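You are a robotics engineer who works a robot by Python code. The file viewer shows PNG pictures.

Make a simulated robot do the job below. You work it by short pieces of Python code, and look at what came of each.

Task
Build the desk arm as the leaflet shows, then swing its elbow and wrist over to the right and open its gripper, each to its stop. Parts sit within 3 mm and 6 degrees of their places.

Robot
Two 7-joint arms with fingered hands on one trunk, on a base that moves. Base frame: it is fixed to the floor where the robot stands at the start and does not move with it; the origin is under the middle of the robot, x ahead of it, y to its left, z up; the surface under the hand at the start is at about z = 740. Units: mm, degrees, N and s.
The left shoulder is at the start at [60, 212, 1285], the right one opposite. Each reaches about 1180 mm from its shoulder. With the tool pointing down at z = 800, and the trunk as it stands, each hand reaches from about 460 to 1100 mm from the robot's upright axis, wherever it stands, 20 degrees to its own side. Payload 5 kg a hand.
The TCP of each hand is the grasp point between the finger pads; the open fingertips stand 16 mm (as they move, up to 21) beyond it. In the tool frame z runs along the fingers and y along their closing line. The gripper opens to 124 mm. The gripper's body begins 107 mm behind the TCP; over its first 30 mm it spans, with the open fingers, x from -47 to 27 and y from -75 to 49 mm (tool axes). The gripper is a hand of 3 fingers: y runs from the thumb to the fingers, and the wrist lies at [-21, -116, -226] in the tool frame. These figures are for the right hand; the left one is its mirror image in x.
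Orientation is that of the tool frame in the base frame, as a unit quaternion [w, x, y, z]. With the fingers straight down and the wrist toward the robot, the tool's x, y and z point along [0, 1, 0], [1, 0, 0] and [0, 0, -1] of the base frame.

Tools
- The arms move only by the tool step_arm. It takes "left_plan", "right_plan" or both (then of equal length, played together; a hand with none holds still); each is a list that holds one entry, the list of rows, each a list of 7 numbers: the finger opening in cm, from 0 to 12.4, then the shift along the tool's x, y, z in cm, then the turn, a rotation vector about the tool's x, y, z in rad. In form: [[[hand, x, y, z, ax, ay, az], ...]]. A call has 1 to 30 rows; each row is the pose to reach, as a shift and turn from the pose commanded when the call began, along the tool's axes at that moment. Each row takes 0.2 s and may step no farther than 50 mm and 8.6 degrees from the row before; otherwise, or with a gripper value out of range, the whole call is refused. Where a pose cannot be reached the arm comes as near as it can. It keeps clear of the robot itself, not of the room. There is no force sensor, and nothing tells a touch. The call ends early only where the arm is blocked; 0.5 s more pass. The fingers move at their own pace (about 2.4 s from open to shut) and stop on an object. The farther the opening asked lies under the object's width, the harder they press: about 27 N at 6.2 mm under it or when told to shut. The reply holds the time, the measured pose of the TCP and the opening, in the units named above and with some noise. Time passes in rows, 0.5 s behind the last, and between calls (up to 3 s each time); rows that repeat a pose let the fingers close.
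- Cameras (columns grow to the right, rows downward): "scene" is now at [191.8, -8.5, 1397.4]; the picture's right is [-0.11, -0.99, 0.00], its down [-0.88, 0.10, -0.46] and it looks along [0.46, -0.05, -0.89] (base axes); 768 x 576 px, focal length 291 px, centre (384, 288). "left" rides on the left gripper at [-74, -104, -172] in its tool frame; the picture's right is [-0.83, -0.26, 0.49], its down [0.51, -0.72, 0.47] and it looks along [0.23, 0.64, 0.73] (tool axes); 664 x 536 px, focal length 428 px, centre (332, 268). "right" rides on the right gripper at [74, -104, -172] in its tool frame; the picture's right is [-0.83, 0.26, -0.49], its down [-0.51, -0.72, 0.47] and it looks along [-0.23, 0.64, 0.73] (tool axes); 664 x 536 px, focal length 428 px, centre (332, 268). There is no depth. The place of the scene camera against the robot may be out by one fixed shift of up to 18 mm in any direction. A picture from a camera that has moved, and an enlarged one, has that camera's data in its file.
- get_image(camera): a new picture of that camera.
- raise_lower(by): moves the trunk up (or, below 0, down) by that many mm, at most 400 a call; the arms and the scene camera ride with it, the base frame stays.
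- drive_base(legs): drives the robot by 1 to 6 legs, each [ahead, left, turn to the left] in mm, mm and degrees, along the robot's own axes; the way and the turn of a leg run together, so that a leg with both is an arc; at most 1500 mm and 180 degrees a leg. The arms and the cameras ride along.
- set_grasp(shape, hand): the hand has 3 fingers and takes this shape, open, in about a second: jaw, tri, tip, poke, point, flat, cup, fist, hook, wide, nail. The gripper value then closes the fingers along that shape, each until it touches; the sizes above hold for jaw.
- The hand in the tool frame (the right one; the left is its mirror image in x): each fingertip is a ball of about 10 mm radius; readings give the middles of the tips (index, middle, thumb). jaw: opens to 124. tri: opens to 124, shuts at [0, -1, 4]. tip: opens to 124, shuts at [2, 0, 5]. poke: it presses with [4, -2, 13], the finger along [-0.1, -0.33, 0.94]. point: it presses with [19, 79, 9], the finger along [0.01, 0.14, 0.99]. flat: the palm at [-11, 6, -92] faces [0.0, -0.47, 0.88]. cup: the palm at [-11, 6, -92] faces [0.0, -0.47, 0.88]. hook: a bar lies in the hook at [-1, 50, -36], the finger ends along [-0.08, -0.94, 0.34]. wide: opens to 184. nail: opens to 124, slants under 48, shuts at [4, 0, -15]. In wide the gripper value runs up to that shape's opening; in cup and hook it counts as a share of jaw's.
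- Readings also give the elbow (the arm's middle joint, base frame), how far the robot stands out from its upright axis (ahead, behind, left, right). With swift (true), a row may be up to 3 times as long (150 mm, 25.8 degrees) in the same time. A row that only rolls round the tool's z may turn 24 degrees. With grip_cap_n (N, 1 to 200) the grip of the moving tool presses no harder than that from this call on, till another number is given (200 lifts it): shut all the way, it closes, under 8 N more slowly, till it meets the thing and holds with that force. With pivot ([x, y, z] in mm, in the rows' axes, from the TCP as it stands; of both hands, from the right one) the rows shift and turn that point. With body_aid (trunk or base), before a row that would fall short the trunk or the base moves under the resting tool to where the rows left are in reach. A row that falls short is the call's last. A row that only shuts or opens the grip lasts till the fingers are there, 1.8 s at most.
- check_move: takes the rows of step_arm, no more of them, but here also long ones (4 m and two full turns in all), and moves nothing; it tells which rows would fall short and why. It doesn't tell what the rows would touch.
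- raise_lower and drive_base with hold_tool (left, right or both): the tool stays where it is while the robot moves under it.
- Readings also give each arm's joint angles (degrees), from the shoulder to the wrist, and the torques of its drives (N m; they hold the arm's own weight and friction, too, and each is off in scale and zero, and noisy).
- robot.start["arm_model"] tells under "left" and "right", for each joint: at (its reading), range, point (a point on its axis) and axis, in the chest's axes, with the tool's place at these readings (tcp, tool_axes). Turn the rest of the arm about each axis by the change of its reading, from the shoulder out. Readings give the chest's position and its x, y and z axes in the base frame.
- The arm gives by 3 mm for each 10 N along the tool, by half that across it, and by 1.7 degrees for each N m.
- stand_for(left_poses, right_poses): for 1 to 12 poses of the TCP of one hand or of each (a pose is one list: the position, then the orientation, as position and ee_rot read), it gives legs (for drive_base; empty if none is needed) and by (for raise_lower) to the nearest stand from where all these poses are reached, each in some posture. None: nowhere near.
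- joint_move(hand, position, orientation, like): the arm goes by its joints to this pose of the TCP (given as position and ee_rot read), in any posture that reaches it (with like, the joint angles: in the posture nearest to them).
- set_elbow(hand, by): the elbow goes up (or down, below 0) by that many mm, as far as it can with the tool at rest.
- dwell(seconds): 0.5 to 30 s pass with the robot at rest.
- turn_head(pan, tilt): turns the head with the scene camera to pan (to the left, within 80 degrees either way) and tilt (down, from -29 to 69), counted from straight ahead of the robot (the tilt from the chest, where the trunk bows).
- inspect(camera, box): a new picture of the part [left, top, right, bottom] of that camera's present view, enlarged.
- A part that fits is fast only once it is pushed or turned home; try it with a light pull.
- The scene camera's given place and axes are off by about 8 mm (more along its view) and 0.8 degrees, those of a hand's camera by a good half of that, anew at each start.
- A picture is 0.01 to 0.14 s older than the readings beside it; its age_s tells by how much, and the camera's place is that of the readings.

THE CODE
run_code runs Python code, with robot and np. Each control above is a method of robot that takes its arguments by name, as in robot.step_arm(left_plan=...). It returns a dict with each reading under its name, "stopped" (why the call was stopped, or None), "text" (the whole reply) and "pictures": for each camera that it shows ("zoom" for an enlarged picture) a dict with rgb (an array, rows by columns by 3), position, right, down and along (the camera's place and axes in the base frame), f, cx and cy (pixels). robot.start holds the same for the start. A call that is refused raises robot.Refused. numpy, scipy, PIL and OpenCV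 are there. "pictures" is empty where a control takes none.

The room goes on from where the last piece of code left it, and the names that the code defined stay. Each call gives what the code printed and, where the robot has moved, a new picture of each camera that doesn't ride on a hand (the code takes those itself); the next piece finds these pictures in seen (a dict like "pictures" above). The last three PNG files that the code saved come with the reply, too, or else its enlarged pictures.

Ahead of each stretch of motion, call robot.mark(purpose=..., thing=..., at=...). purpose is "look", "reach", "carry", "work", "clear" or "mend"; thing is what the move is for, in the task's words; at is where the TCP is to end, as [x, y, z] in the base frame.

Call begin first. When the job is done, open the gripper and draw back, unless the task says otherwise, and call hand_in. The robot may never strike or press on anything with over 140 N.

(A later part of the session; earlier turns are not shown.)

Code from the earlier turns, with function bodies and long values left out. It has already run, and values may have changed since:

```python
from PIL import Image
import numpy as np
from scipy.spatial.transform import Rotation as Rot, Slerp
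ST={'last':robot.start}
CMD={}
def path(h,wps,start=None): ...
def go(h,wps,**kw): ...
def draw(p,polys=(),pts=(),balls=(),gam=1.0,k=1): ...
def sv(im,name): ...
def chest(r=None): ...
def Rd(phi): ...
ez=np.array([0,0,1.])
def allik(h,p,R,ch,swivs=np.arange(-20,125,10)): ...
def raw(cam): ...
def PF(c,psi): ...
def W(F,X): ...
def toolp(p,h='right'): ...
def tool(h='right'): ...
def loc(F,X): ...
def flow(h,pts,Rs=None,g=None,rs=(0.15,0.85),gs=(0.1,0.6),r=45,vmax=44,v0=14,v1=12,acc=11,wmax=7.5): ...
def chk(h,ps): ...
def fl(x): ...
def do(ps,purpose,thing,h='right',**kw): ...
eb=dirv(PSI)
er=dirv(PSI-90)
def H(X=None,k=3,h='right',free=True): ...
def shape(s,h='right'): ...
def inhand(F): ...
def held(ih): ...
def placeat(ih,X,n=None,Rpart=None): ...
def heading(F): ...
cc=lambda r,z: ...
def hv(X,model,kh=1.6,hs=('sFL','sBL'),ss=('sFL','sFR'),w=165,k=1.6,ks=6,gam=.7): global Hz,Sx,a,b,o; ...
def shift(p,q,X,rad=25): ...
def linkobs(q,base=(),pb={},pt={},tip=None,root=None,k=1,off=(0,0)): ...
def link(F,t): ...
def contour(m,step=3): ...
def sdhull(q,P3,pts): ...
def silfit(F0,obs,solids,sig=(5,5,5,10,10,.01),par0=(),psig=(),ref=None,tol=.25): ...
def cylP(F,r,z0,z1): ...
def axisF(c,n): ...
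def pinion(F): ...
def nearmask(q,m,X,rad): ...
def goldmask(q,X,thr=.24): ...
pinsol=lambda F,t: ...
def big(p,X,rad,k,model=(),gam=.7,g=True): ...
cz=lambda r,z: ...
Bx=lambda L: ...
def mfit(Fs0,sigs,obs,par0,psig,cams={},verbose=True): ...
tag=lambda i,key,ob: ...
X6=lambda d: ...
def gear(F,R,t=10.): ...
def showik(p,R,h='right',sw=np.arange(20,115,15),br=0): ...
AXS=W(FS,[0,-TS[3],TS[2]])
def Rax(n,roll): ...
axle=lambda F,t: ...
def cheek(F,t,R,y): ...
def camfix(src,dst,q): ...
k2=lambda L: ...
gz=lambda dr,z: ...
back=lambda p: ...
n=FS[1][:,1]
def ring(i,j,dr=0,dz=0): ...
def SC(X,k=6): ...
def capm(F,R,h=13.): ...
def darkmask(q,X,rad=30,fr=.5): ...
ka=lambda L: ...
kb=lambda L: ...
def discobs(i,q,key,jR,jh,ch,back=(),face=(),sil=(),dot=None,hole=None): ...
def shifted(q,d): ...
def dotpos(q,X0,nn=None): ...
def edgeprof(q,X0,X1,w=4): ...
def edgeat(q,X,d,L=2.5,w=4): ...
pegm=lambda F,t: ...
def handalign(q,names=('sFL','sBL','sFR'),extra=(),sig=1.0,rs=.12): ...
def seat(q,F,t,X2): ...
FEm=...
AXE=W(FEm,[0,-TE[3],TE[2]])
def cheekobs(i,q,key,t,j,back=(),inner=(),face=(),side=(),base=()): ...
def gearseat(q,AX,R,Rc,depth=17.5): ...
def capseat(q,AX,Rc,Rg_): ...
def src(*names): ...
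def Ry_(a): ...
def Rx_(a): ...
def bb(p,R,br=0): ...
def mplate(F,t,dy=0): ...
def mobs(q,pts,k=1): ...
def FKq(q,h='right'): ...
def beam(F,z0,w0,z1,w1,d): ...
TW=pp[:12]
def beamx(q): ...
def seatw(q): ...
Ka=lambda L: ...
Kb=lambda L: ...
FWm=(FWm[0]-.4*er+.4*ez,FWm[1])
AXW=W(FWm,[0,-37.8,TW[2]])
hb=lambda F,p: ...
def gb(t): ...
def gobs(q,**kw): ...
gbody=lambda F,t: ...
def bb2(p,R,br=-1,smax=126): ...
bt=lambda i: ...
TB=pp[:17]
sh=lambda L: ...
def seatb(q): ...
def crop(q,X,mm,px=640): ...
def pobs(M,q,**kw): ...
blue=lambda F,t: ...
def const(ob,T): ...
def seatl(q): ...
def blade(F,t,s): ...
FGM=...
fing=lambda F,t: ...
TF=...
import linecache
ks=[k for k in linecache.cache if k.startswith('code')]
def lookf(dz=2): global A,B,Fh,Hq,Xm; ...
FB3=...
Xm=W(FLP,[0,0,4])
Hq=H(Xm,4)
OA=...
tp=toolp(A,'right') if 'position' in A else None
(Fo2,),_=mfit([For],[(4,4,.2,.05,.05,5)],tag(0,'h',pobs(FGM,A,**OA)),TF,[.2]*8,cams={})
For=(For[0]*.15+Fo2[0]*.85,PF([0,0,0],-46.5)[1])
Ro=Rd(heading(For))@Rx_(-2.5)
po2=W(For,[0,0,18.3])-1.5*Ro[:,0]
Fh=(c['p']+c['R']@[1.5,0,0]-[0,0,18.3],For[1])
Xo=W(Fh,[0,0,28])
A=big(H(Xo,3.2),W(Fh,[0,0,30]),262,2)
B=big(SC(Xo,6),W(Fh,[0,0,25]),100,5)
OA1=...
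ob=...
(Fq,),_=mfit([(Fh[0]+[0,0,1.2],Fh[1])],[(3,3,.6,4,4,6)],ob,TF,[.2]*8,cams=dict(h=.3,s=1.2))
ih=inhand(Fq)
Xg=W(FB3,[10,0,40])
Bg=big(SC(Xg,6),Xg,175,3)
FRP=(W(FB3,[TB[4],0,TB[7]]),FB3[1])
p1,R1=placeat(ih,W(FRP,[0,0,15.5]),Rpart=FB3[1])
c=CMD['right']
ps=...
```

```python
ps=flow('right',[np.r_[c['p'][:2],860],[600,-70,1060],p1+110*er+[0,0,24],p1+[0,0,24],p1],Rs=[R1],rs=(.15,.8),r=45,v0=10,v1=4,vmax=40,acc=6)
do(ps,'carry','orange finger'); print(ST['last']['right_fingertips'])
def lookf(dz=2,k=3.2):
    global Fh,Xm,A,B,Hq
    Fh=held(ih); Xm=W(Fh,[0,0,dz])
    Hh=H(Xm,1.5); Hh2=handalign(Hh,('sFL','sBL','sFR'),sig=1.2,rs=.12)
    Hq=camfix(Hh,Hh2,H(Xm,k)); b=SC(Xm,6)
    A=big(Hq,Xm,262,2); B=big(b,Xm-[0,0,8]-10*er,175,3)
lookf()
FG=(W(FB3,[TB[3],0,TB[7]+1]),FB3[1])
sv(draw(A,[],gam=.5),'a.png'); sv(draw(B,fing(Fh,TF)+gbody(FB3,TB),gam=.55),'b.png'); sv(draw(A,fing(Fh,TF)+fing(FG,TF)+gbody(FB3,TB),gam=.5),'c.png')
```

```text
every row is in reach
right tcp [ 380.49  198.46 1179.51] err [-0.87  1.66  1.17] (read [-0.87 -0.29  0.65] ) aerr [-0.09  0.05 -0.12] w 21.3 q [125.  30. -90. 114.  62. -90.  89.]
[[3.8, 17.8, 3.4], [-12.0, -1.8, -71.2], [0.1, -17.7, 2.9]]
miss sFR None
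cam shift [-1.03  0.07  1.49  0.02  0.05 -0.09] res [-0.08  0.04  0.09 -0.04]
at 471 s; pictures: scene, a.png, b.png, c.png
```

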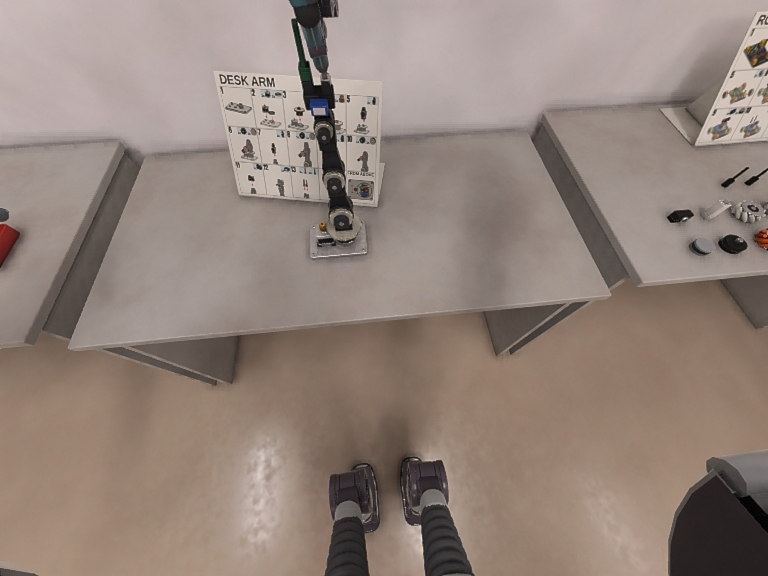

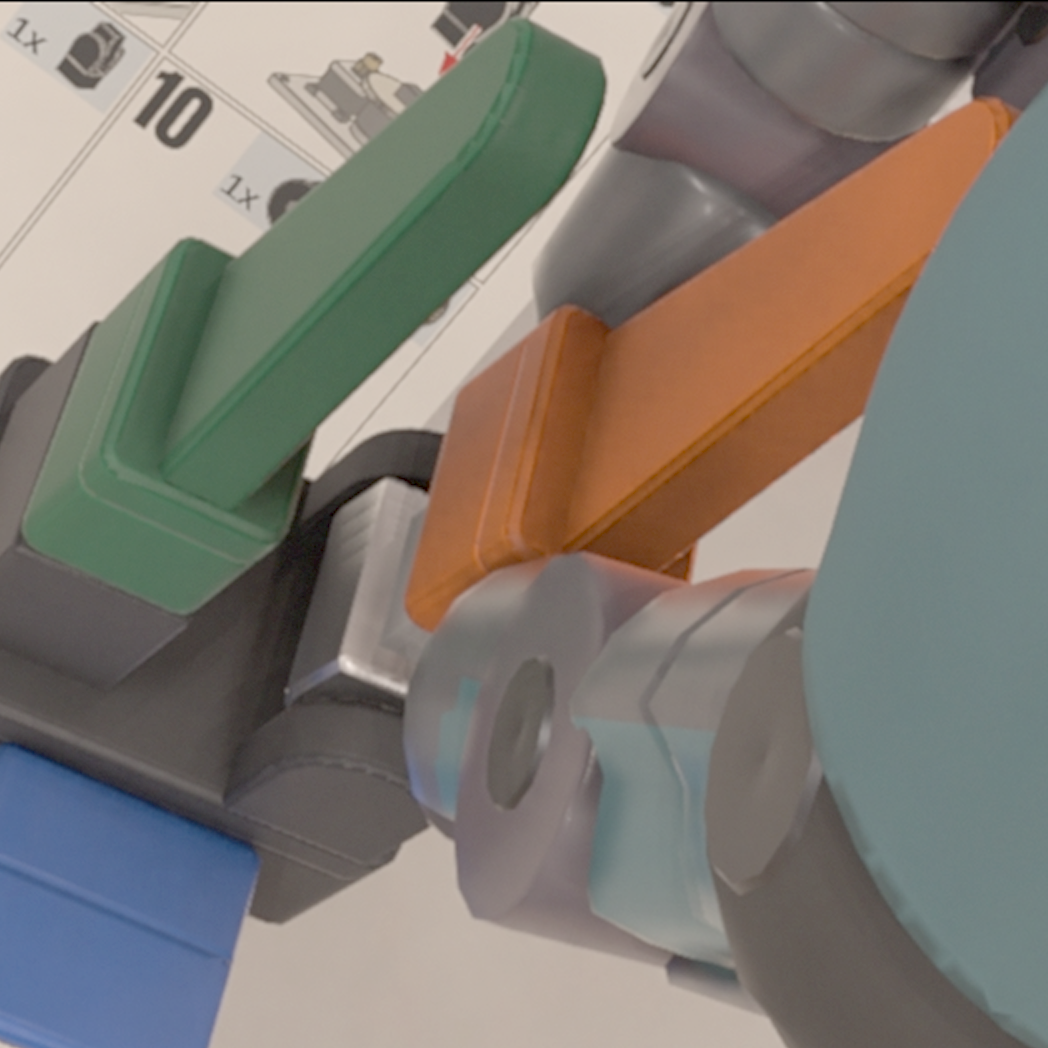

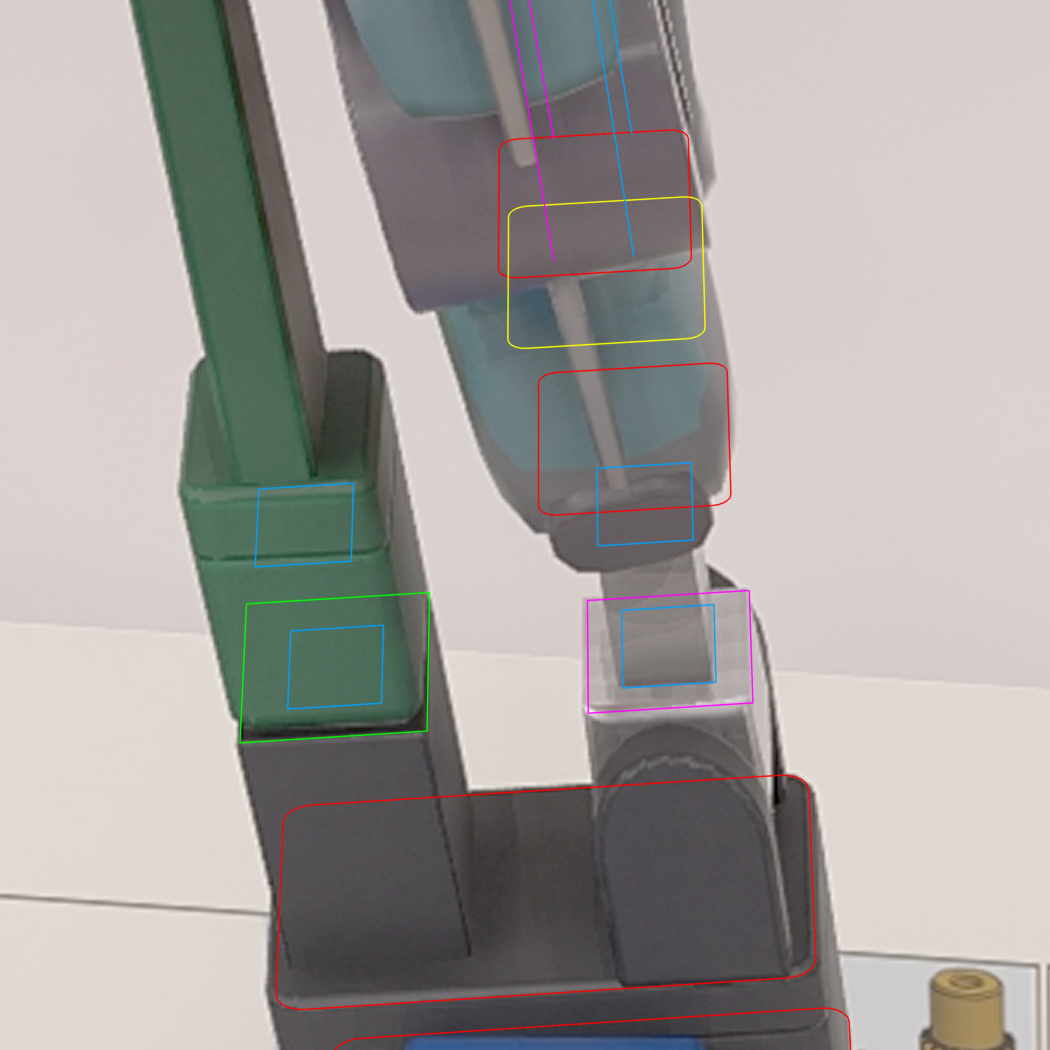

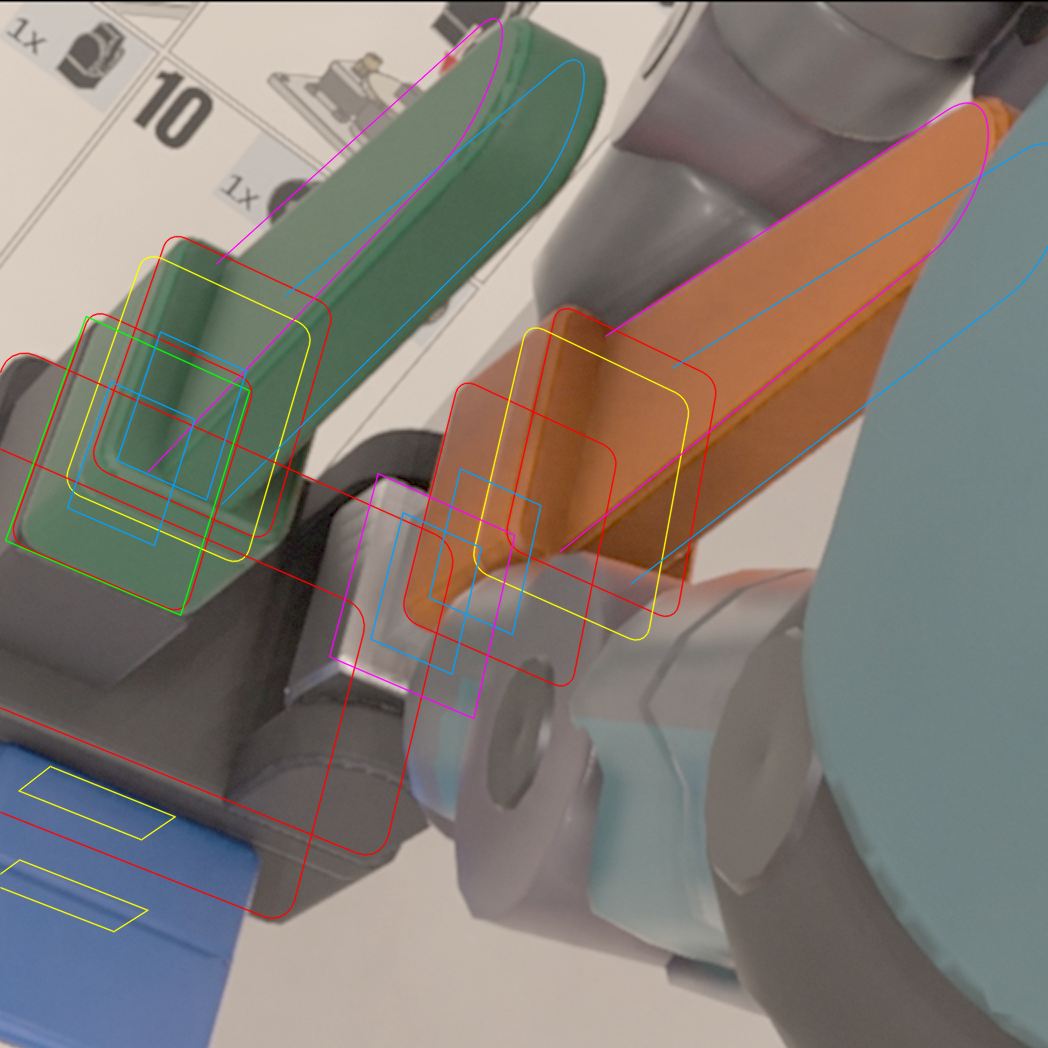

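```python
OA2=dict(base=[(458,394),(432,500),(406,601),(413,620),(428,630)],seam=[(524,347),(500,455),(478,555),(486,571)],top=[(555,316),(570,307),(598,320),(533,425),(510,530),(518,546),(696,555)],root={3:(608,331),0:(564,545)},fm=[(623,320),(788,215),(935,122),(980,99),(997,115),(915,262),(748,402),(583,536)],fp=[(860,416),(775,480),(698,540)])
ob_f=tag(0,'h',pobs(FGM,A,**OA2))
ob_b=tag(1,'h',const(gobs(A,post={3:(95,323),0:(17,544),1:(187,619)},jaw={3:(385,479),0:(339,664)},base=[(252,916),(275,922),(292,914)],top=[(20,357),(35,357),(0,711),(120,757),(225,800),(365,858),(385,862)]),TB))
ob_s=tag(1,'s',const(gobs(B,post={0:(238,742),1:(426,731),2:(429,592)},jaw={0:(585,712),3:(583,597),2:(750,589)},rb={0:(618,685),1:(712,682)}),TB))
(Fq,FB4),_=mfit([(Fh[0]+[0,0,.7],Fh[1]),FB3],[(3,3,.6,2,2,3),(.6,.6,.4,.4,.4,1)],ob_f+ob_b+ob_s,TF,[.2]*8,cams=dict(h=1.0,s=.3))
FRP=(W(FB4,[TB[4],0,TB[7]]),FB4[1])
print('finger rel peg',loc(FRP,Fq[0]),'rot',np.degrees(Rot.from_matrix(FB4[1].T@Fq[1]).as_rotvec()))
print(inhand(Fq)[0])
Aq=dict(A); 
sv(draw(B,gbody(FB4,TB),gam=.55),'b.png')
```

```text
pose 0 [ 381.97  199.97 1161.99] head 12.87 axis [-0.17 -0.03 57.3 ] sd [0.42 0.54 0.57 0.39 0.3  0.59]
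pose 1 [ 379.81  212.88 1106.67] head 12.52 axis [-0.59  0.08 57.3 ] sd [0.31 0.47 0.29 0.24 0.23 0.27]
par [15.77 21.84 16.87 11.75  7.03 18.99  5.66 68.57] sd [0.21 0.17 0.16 0.17 0.18 0.19 0.2  0.19]
cams {'h': array([ 0.12,  0.8 , -0.32]), 's': array([-0.01, -0.09, -0.04])}
res [-0.08 -0.06  0.08  0.01  0.13  0.01 -0.04 -0.01  0.    0.24 -0.04 -0.16  0.09  0.14  0.02  0.13 -0.17  0.1  -0.2   0.34 -0.33 -0.08  0.17  0.08 -0.05  0.36
  0.04  0.01 -0.15 -0.07 -0.13 -0.03 -0.24 -0.34  0.1   0.16  0.11  0.13 -0.04 -0.15 -0.19  0.18 -0.04 -0.36  0.28 -0.    0.19 -0.12 -0.13 -0.07  0.48 -0.07
 -0.07 -0.18 -0.13 -0.15 -0.12  0.07  0.02  0.27  0.23 -0.29  0.04  0.25  0.22  0.18 -0.08]
finger rel peg [-0.88 -0.15 16.28] rot [-0.38  0.2   0.35]
[ 2.96  0.22 16.41]
at 471 s; pictures: b.png
```

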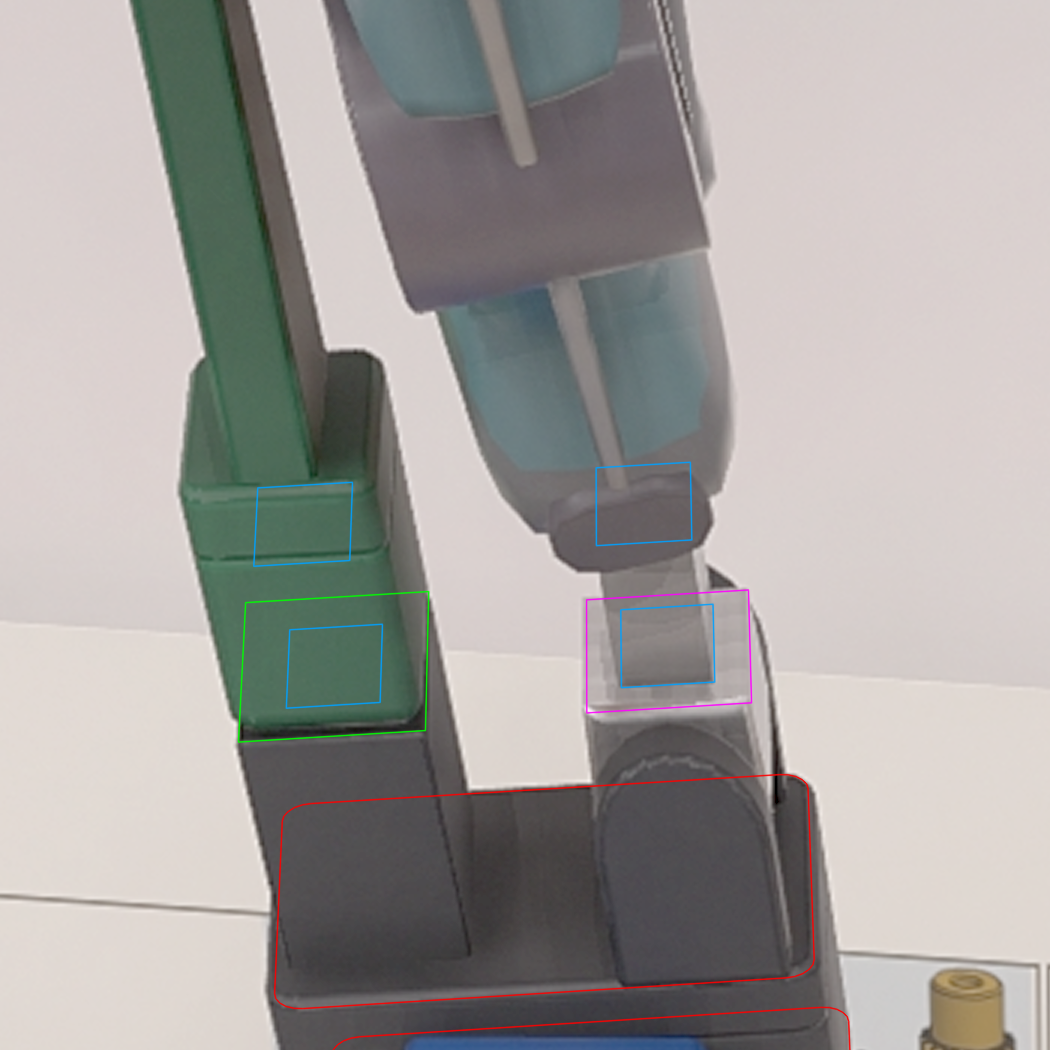

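```python
ih=inhand(Fq); c=CMD['right']
p0o=c['p']+FB4[1]@[1.0,0.3,0]
do(path('right',[dict(p=p0o+[0,0,-2.5]),dict(p=p0o+[0,0,-7.5],n=3)]),'carry','orange finger')
lookf()
sv(draw(A,[],gam=.5),'a.png'); sv(draw(B,gbody(FB4,TB),gam=.55),'b.png')
```

```text
every row is in reach
right tcp [ 380.93  196.16 1171.5 ] err [-0.95  0.27  0.65] (read [1.02 0.02 0.85] ) aerr [-0.12  0.07 -0.12] w 21.3 q [124.  30. -90. 115.  62. -90.  89.]
miss sFR None
cam shift [-0.52 -0.1   0.87 -0.    0.03 -0.11] res [-0.07  0.02  0.09 -0.02]
at 472 s; pictures: scene, a.png, b.png
```

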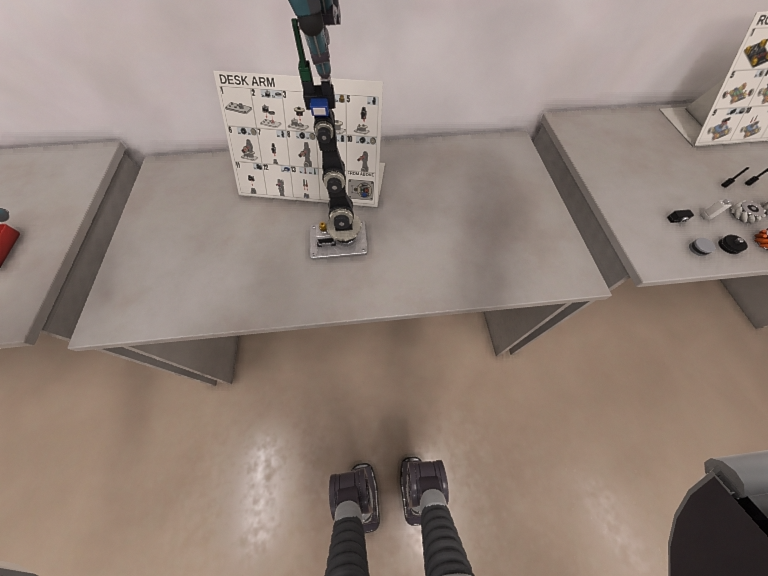

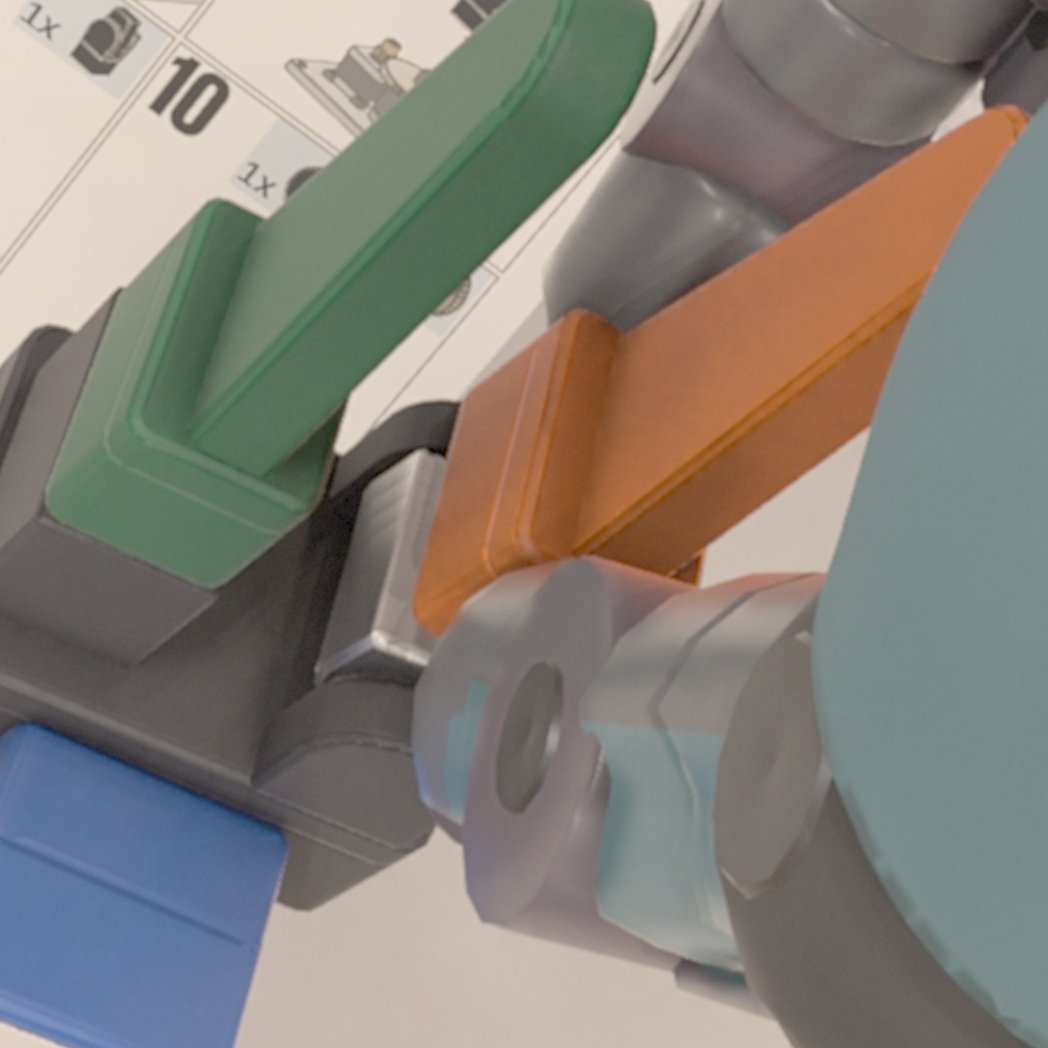

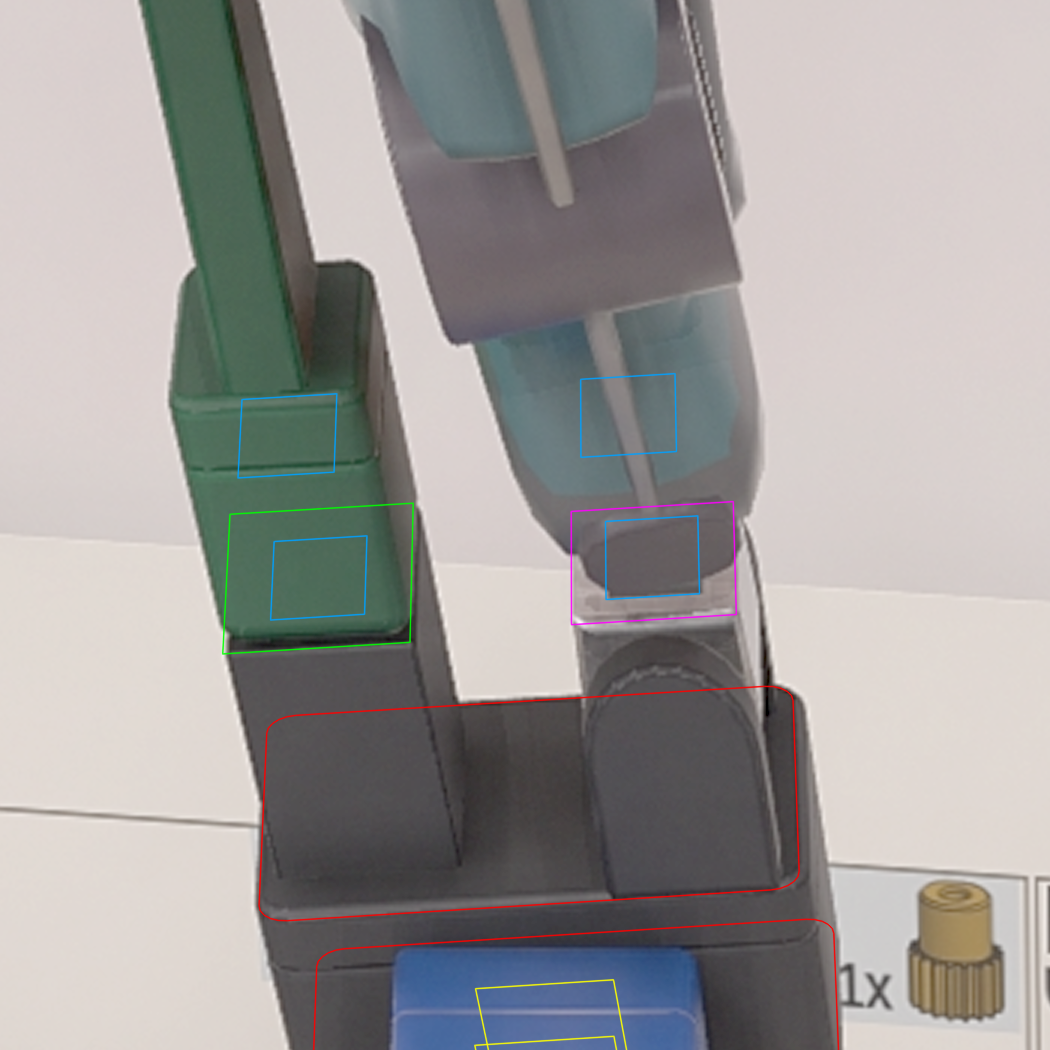

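```python
p0o=p0o+FB4[1]@[-.7,0,0]
do(path('right',[dict(p=p0o+[0,0,-14],n=3),dict(p=p0o+[0,0,-21],n=4),dict(n=1)]),'work','orange finger')
print(ST['last']['right_fingertips'])
Xm=W(FRP,[0,0,6]); Hq=H(Xm,3.2); A=big(Hq,Xm,262,2); B=big(SC(Xm,6),Xm-10*er,175,3)
sv(draw(A,[],gam=.5),'a.png'); sv(draw(B,gbody(FB4,TB),gam=.55),'b.png')
```

```text
every row is in reach
right tcp [ 381.56  198.08 1161.75] err [-0.16  1.52  4.4 ] (read [0.88 0.03 4.95] ) aerr [ 0.07 -0.13 -0.18] w 21.9 q [125.  30. -92. 115.  61. -89.  90.]
[[3.8, 17.8, 3.4], [-12.0, -1.8, -71.2], [0.9, -18.8, 1.7]]
at 473 s; pictures: scene, a.png, b.png
```

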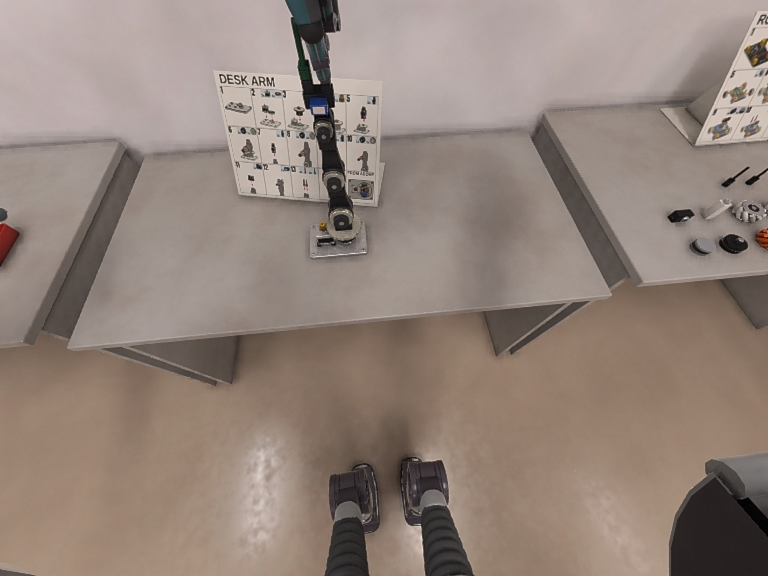

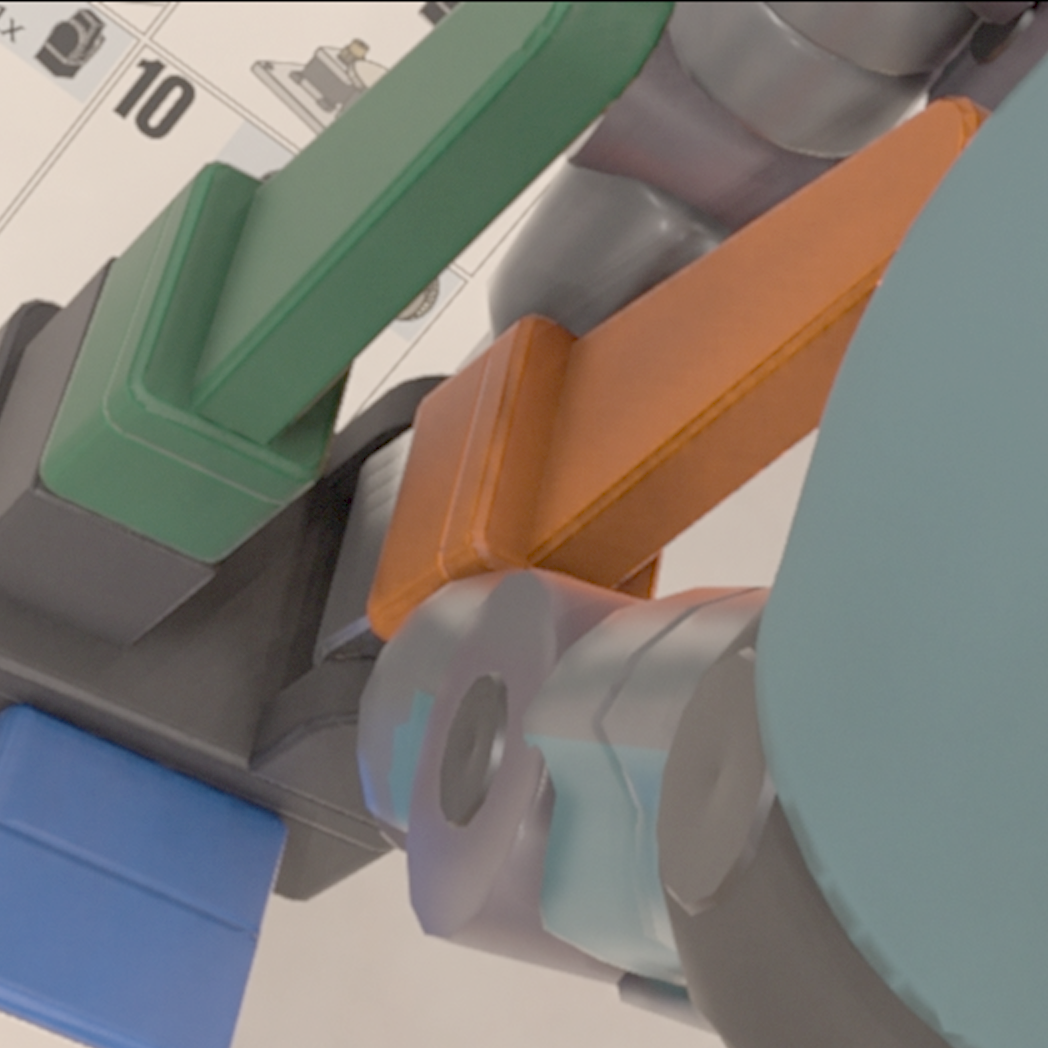

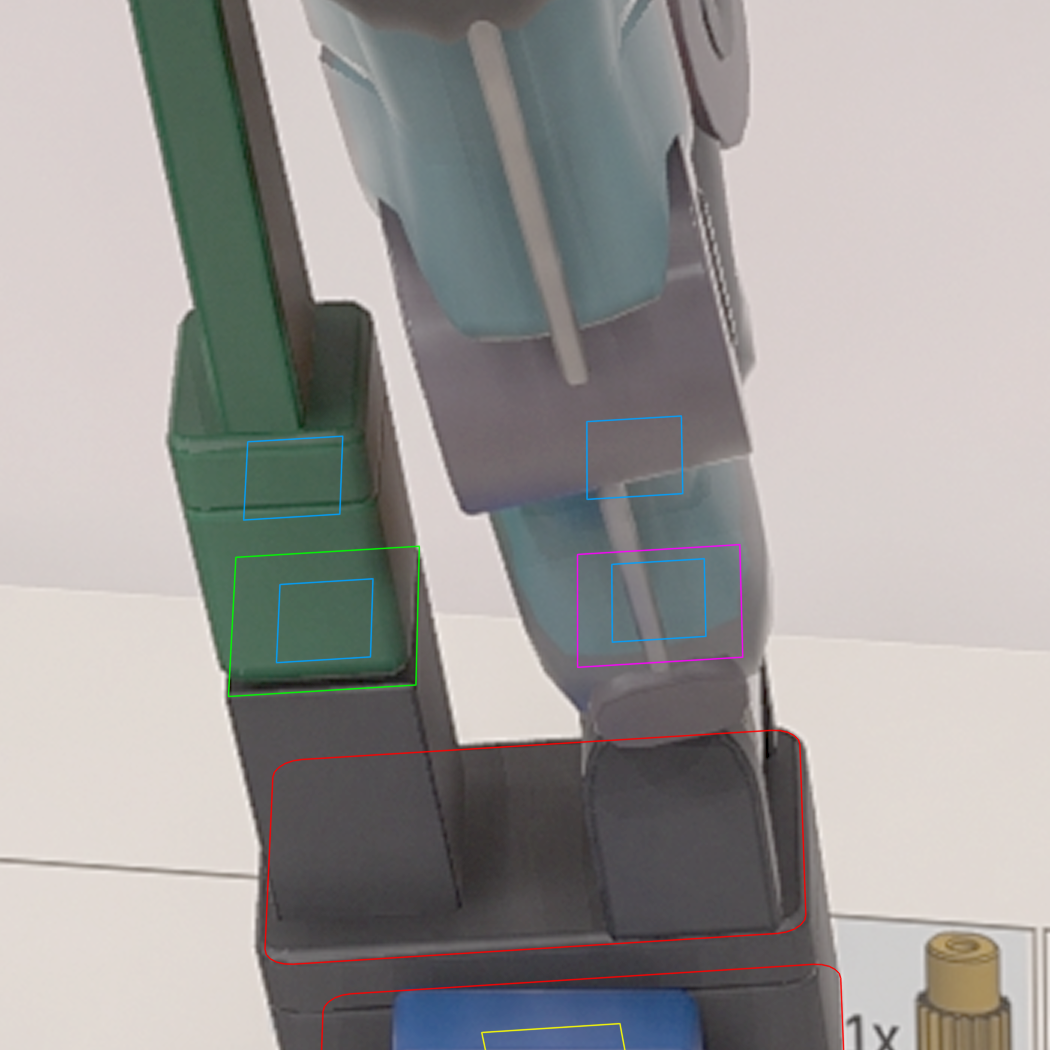

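```python
A_press=A
do(path('right',[dict(p=p0o+[0,0,-11.8],n=3),dict(n=1)]),'work','orange finger')
print(ST['last']['right_fingertips'])
Hq=H(Xm,3.2); A=big(Hq,Xm,262,2)
sv(draw(A,[],gam=.5),'a.png')
```

```text
every row is in reach
right tcp [ 380.85  197.95 1165.22] err [-0.87  1.38 -1.33] (read [ 0.68 -0.17 -1.95] ) aerr [-0.11  0.06 -0.14] w 22.0 q [125.  30. -91. 115.  62. -90.  90.]
[[3.8, 17.8, 3.4], [-12.0, -1.8, -71.2], [1.4, -17.2, 2.1]]
at 474 s; pictures: scene, a.png
```

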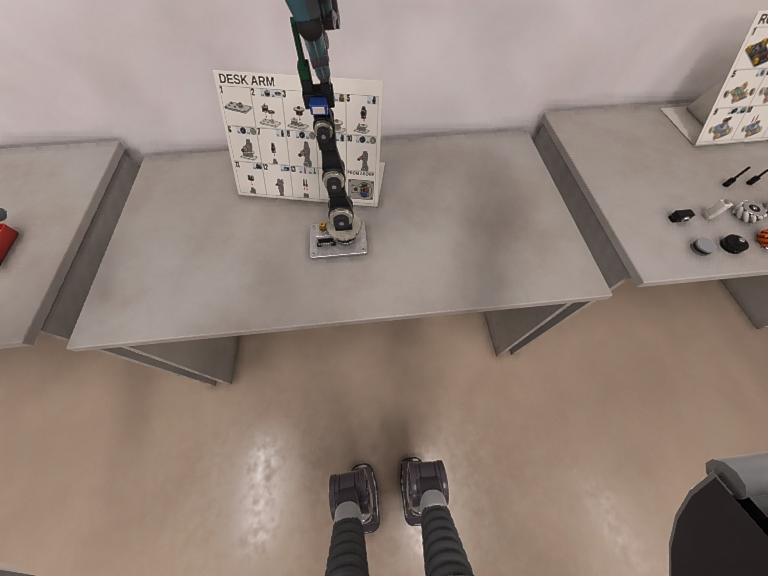

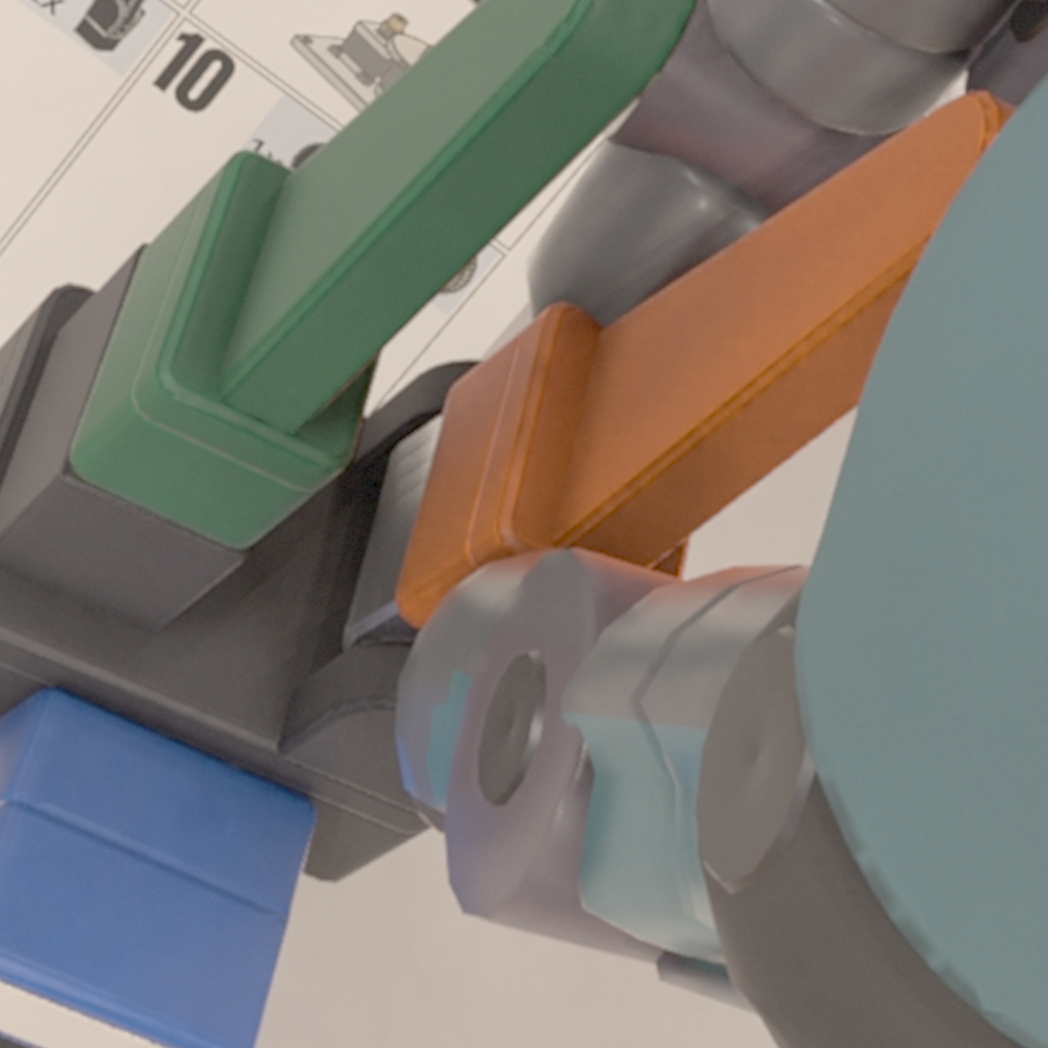

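```python
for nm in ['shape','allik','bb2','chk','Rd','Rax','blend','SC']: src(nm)
print(CMD['left']); r=ST['last']; print(r['left_joint angles'],r['left_elbow'] if 'left_elbow' in r else '',r['left_fingertips'])
print([ (j['range']) for j in robot.start['arm_model']['left']['joints']] if 'joints' in robot.start['arm_model']['left'] else robot.start['arm_model']['left'])
print(n if np.ndim(n) else None, eb, er, AXE, AXW, AXS, FWm[0],heading(FWm),TW, FEm[0], heading(FEm))
```

```text
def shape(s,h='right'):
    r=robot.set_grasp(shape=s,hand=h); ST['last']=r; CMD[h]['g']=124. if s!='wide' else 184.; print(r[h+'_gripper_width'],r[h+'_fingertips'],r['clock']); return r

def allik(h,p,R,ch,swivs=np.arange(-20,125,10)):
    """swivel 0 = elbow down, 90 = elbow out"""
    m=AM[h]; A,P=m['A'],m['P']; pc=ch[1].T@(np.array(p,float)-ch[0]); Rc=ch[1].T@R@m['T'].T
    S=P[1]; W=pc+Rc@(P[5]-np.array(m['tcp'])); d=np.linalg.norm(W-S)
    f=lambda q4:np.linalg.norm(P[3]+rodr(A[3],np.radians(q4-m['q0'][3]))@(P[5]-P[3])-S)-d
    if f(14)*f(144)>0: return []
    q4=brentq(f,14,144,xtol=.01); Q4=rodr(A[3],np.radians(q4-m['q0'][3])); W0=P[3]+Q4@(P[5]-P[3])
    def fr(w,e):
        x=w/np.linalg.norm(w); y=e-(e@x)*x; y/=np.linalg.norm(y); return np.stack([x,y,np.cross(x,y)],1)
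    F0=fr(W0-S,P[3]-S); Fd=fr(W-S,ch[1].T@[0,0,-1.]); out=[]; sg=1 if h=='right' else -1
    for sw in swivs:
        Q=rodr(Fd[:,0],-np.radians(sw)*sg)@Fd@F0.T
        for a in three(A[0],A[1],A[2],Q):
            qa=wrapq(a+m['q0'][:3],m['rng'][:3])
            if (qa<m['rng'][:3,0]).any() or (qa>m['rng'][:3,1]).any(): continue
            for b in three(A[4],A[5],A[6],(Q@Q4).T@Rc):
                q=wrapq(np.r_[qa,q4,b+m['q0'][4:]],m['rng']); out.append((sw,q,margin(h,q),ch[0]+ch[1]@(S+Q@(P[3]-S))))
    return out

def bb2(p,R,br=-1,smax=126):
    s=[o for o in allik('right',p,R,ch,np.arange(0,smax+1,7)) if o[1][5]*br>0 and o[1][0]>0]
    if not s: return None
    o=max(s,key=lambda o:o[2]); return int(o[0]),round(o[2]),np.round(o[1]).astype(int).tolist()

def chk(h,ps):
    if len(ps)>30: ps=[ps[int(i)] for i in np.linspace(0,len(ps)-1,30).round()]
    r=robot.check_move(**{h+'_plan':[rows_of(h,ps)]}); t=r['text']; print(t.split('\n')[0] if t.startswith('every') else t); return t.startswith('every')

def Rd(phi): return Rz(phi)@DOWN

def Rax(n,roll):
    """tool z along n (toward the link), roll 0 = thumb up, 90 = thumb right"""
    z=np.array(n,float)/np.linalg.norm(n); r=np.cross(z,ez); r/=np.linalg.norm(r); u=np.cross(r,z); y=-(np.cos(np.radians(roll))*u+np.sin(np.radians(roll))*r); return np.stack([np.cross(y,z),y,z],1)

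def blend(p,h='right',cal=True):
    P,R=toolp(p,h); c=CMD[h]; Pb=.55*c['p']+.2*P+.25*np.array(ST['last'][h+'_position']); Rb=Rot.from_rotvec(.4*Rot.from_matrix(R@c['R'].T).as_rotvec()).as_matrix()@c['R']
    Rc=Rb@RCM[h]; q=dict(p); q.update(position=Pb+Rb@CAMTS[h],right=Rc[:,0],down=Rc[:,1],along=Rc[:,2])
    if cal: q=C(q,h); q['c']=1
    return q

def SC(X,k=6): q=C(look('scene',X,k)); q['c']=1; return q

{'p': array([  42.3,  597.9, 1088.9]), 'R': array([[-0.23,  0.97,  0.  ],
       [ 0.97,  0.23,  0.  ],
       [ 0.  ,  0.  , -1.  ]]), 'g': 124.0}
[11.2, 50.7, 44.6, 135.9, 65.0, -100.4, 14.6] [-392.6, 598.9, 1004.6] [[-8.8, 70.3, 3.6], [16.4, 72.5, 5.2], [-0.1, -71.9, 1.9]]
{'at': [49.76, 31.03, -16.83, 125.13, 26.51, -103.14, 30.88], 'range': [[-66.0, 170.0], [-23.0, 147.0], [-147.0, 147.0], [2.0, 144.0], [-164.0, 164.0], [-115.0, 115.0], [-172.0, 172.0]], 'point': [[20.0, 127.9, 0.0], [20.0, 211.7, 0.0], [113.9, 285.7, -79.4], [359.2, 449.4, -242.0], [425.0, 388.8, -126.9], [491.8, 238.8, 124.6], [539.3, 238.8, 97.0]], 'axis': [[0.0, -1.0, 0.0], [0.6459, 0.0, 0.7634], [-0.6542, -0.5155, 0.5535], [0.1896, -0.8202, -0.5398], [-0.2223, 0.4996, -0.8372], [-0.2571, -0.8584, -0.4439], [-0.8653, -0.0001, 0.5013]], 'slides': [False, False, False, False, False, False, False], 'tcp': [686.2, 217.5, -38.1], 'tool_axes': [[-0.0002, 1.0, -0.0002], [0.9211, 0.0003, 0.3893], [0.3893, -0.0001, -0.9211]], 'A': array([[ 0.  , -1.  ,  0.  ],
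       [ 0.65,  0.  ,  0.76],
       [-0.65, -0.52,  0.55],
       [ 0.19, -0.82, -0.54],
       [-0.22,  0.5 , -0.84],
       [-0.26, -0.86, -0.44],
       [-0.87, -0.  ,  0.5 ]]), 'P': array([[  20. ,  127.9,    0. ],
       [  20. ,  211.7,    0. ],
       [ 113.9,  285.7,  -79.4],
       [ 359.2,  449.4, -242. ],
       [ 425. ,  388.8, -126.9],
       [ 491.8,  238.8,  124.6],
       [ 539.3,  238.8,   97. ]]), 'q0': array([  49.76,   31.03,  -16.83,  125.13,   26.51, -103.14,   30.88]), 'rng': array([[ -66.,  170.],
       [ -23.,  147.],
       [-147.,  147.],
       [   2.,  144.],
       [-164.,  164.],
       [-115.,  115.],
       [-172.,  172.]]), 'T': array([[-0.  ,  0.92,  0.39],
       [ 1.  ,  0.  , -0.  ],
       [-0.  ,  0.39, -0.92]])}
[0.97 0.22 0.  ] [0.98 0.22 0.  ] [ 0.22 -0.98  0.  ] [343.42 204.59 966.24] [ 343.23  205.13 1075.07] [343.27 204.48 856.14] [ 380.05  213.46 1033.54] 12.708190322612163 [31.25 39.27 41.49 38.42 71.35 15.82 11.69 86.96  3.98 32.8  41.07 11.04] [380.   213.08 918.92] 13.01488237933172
at 474 s; pictures: none, as the robot has not moved
```

```python
nn=np.array([np.cos(np.radians(12.8)),np.sin(np.radians(12.8)),0]); rr=np.cross(nn,ez)
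Qn=lambda a:Rot.from_rotvec(nn*np.radians(a)).as_matrix()
CE=np.array([380.1,213.2,966.2]); CS=np.array([380.1,213.0,856.1]); LE=108.9
def up(a): return Qn(a)@ez
def rt(a): return Qn(a)@rr
CW=lambda te:CE+LE*up(te)
ch=chest(); tipL=np.array([-5,1.3,3.6])
def bbL(p,R):
    s=[o for o in allik('left',p,R,ch,np.arange(0,127,7)) if o[1][5]<0 and o[1][0]>-40 and o[1][2]>-20]
    if not s: return None
    o=max(s,key=lambda o:o[2]); return int(o[0]),round(o[2]),np.round(o[1]).astype(int).tolist()
for phi in (13,-10):
  for te,al in [(0,55),(0,40),(30,25),(60,0),(90,-15)]:
    R=Qn(-al)@Rd(phi); X=CE+79*up(te)-25*rt(te); p=X-R@tipL; print(phi,te,al,np.round(p),bbL(p,R),'wrist',np.round(p+R@[21,-116,-226]))
  for te,tw,al in [(45,0,10),(45,45,0),(60,60,-10),(75,75,-25),(90,90,-35)]:
    R=Qn(-al)@Rd(phi); X=CW(te)+80*up(te+tw)-31*rt(te+tw); p=X-R@tipL; print(phi,te,tw,al,np.round(p),bbL(p,R))
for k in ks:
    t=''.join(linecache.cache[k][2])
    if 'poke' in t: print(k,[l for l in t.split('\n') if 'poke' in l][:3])
```

```text
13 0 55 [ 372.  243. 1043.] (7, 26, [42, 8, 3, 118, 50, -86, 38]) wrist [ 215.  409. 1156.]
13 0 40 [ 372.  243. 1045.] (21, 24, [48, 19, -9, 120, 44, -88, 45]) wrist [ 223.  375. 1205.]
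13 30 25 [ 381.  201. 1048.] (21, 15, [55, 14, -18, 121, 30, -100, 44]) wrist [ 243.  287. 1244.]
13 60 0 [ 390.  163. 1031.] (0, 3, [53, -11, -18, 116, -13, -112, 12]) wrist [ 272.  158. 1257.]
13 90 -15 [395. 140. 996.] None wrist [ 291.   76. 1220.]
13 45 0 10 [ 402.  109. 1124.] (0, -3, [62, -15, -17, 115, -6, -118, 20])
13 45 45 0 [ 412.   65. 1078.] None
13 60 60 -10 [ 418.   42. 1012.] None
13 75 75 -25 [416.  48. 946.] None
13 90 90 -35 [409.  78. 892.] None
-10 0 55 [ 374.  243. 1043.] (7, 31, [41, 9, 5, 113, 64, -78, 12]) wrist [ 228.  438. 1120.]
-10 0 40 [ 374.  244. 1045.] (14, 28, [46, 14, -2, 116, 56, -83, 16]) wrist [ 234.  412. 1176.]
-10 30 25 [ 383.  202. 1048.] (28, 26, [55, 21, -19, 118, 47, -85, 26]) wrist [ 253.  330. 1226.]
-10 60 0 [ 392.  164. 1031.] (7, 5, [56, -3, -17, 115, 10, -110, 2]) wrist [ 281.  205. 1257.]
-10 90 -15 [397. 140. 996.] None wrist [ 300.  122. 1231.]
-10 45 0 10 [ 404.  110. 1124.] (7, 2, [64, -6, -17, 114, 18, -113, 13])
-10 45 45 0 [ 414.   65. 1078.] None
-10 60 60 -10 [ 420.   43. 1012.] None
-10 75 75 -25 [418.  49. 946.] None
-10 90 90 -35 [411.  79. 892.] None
at 474 s; pictures: none, as the robot has not moved
```

```python
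for phi,pt in ((13,30),(-5,30),(-5,42),(-25,35)):
  print('---',phi,pt)
  for te,al in [(0,45),(30,30),(60,10),(90,-10)]:
    R=Qn(-al)@Rd(phi)@Rx_(-pt); X=CE+79*up(te)-25*rt(te); p=X-R@tipL; fd=R@[.1,-.33,.94]
    print(te,al,bbL(p,R),'finger(r,n,z)',np.round([fd@rr,fd@nn,fd[2]],2))
  for te,tw,al in [(45,0,20),(45,45,5),(60,60,0),(75,75,-15),(90,90,-30)]:
    R=Qn(-al)@Rd(phi)@Rx_(-pt); X=CW(te)+80*up(te+tw)-31*rt(te+tw); p=X-R@tipL; print(te,tw,al,bbL(p,R))
```

```text
--- 13 30
0 45 (0, 13, [30, 0, -3, 131, 15, -66, 37]) finger(r,n,z) [ 0.62  0.18 -0.76]
30 30 (0, 12, [34, -2, -12, 132, 0, -73, 32]) finger(r,n,z) [ 0.4   0.18 -0.9 ]
60 10 None finger(r,n,z) [ 0.07  0.18 -0.98]
90 -10 None finger(r,n,z) [-0.27  0.18 -0.95]
45 0 20 None
45 45 5 None
60 60 0 None
75 75 -15 None
90 90 -30 None
--- -5 30
0 45 (0, 18, [28, 0, 3, 126, 41, -55, 13]) finger(r,n,z) [ 0.66  0.21 -0.72]
30 30 (0, 15, [32, -1, -4, 129, 25, -63, 12]) finger(r,n,z) [ 0.46  0.21 -0.87]
60 10 (0, 16, [35, -3, -13, 128, 8, -71, 5]) finger(r,n,z) [ 0.13  0.21 -0.97]
90 -10 None finger(r,n,z) [-0.21  0.21 -0.96]
45 0 20 (0, 15, [43, -7, -17, 129, 7, -77, 16])
45 45 5 None
60 60 0 None
75 75 -15 None
90 90 -30 None
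--- -5 42
0 45 (0, 17, [22, 0, -1, 127, 35, -37, 15]) finger(r,n,z) [ 0.67  0.4  -0.63]
30 30 (0, 15, [26, 0, -7, 129, 21, -44, 13]) finger(r,n,z) [ 0.48  0.4  -0.79]
60 10 (0, 15, [28, -1, -15, 129, 7, -53, 5]) finger(r,n,z) [ 0.18  0.4  -0.9 ]
90 -10 None finger(r,n,z) [-0.14  0.4  -0.91]
45 0 20 (0, 13, [36, -5, -20, 131, 1, -60, 19])
45 45 5 None
60 60 0 None
75 75 -15 None
90 90 -30 None
--- -25 35
0 45 (7, 27, [27, 6, 3, 117, 78, -43, -20]) finger(r,n,z) [ 0.74  0.27 -0.62]
30 30 (0, 23, [31, 0, 2, 121, 58, -55, -17]) finger(r,n,z) [ 0.55  0.27 -0.79]
60 10 (0, 20, [35, -1, -5, 124, 38, -66, -18]) finger(r,n,z) [ 0.25  0.27 -0.93]
90 -10 (7, 21, [39, 2, -16, 123, 22, -72, -18]) finger(r,n,z) [-0.08  0.27 -0.96]
45 0 20 (0, 18, [41, -3, -10, 126, 35, -65, -4])
45 45 5 (0, 17, [42, -6, -17, 123, 22, -70, -9])
60 60 0 None
75 75 -15 None
90 90 -30 None
at 474 s; pictures: none, as the robot has not moved
```

```python
c=CMD['right']; pn=c['p']-[0,0,2.9]
robot.mark(purpose='clear',thing='orange finger',at=fl(pn+22*er+[0,0,22]))
go('right',[dict(p=pn,g=38,n=3)],grip_cap_n=200)
robot.mark(purpose='reach',thing='elbow',at=fl(CE+79*ez-45*rr))
shape('poke','left')
Xm=W(FRP,[0,0,10]); Hq=H(Xm,2.6); A=big(Hq,Xm,262,2); sv(draw(A,[],gam=.5),'a.png')
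Lq=raw('left'); Image.fromarray(Lq['rgb']).resize((1328,1072)).save('b.png')
```

```text
right tcp [ 381.75  196.34 1164.48] err [ 0.03 -0.23  0.83] (read [-0.72  0.13 -0.25] ) aerr [-0.05 -0.04 -0.13] w 36.6 q [125.  30. -91. 115.  61. -89.  90.]
0.1 [[-3.6, 4.7, 5.0], [12.5, -3.3, -54.3], [-18.5, -1.2, -42.8]] 477.1
at 477 s; pictures: scene, a.png, b.png
```

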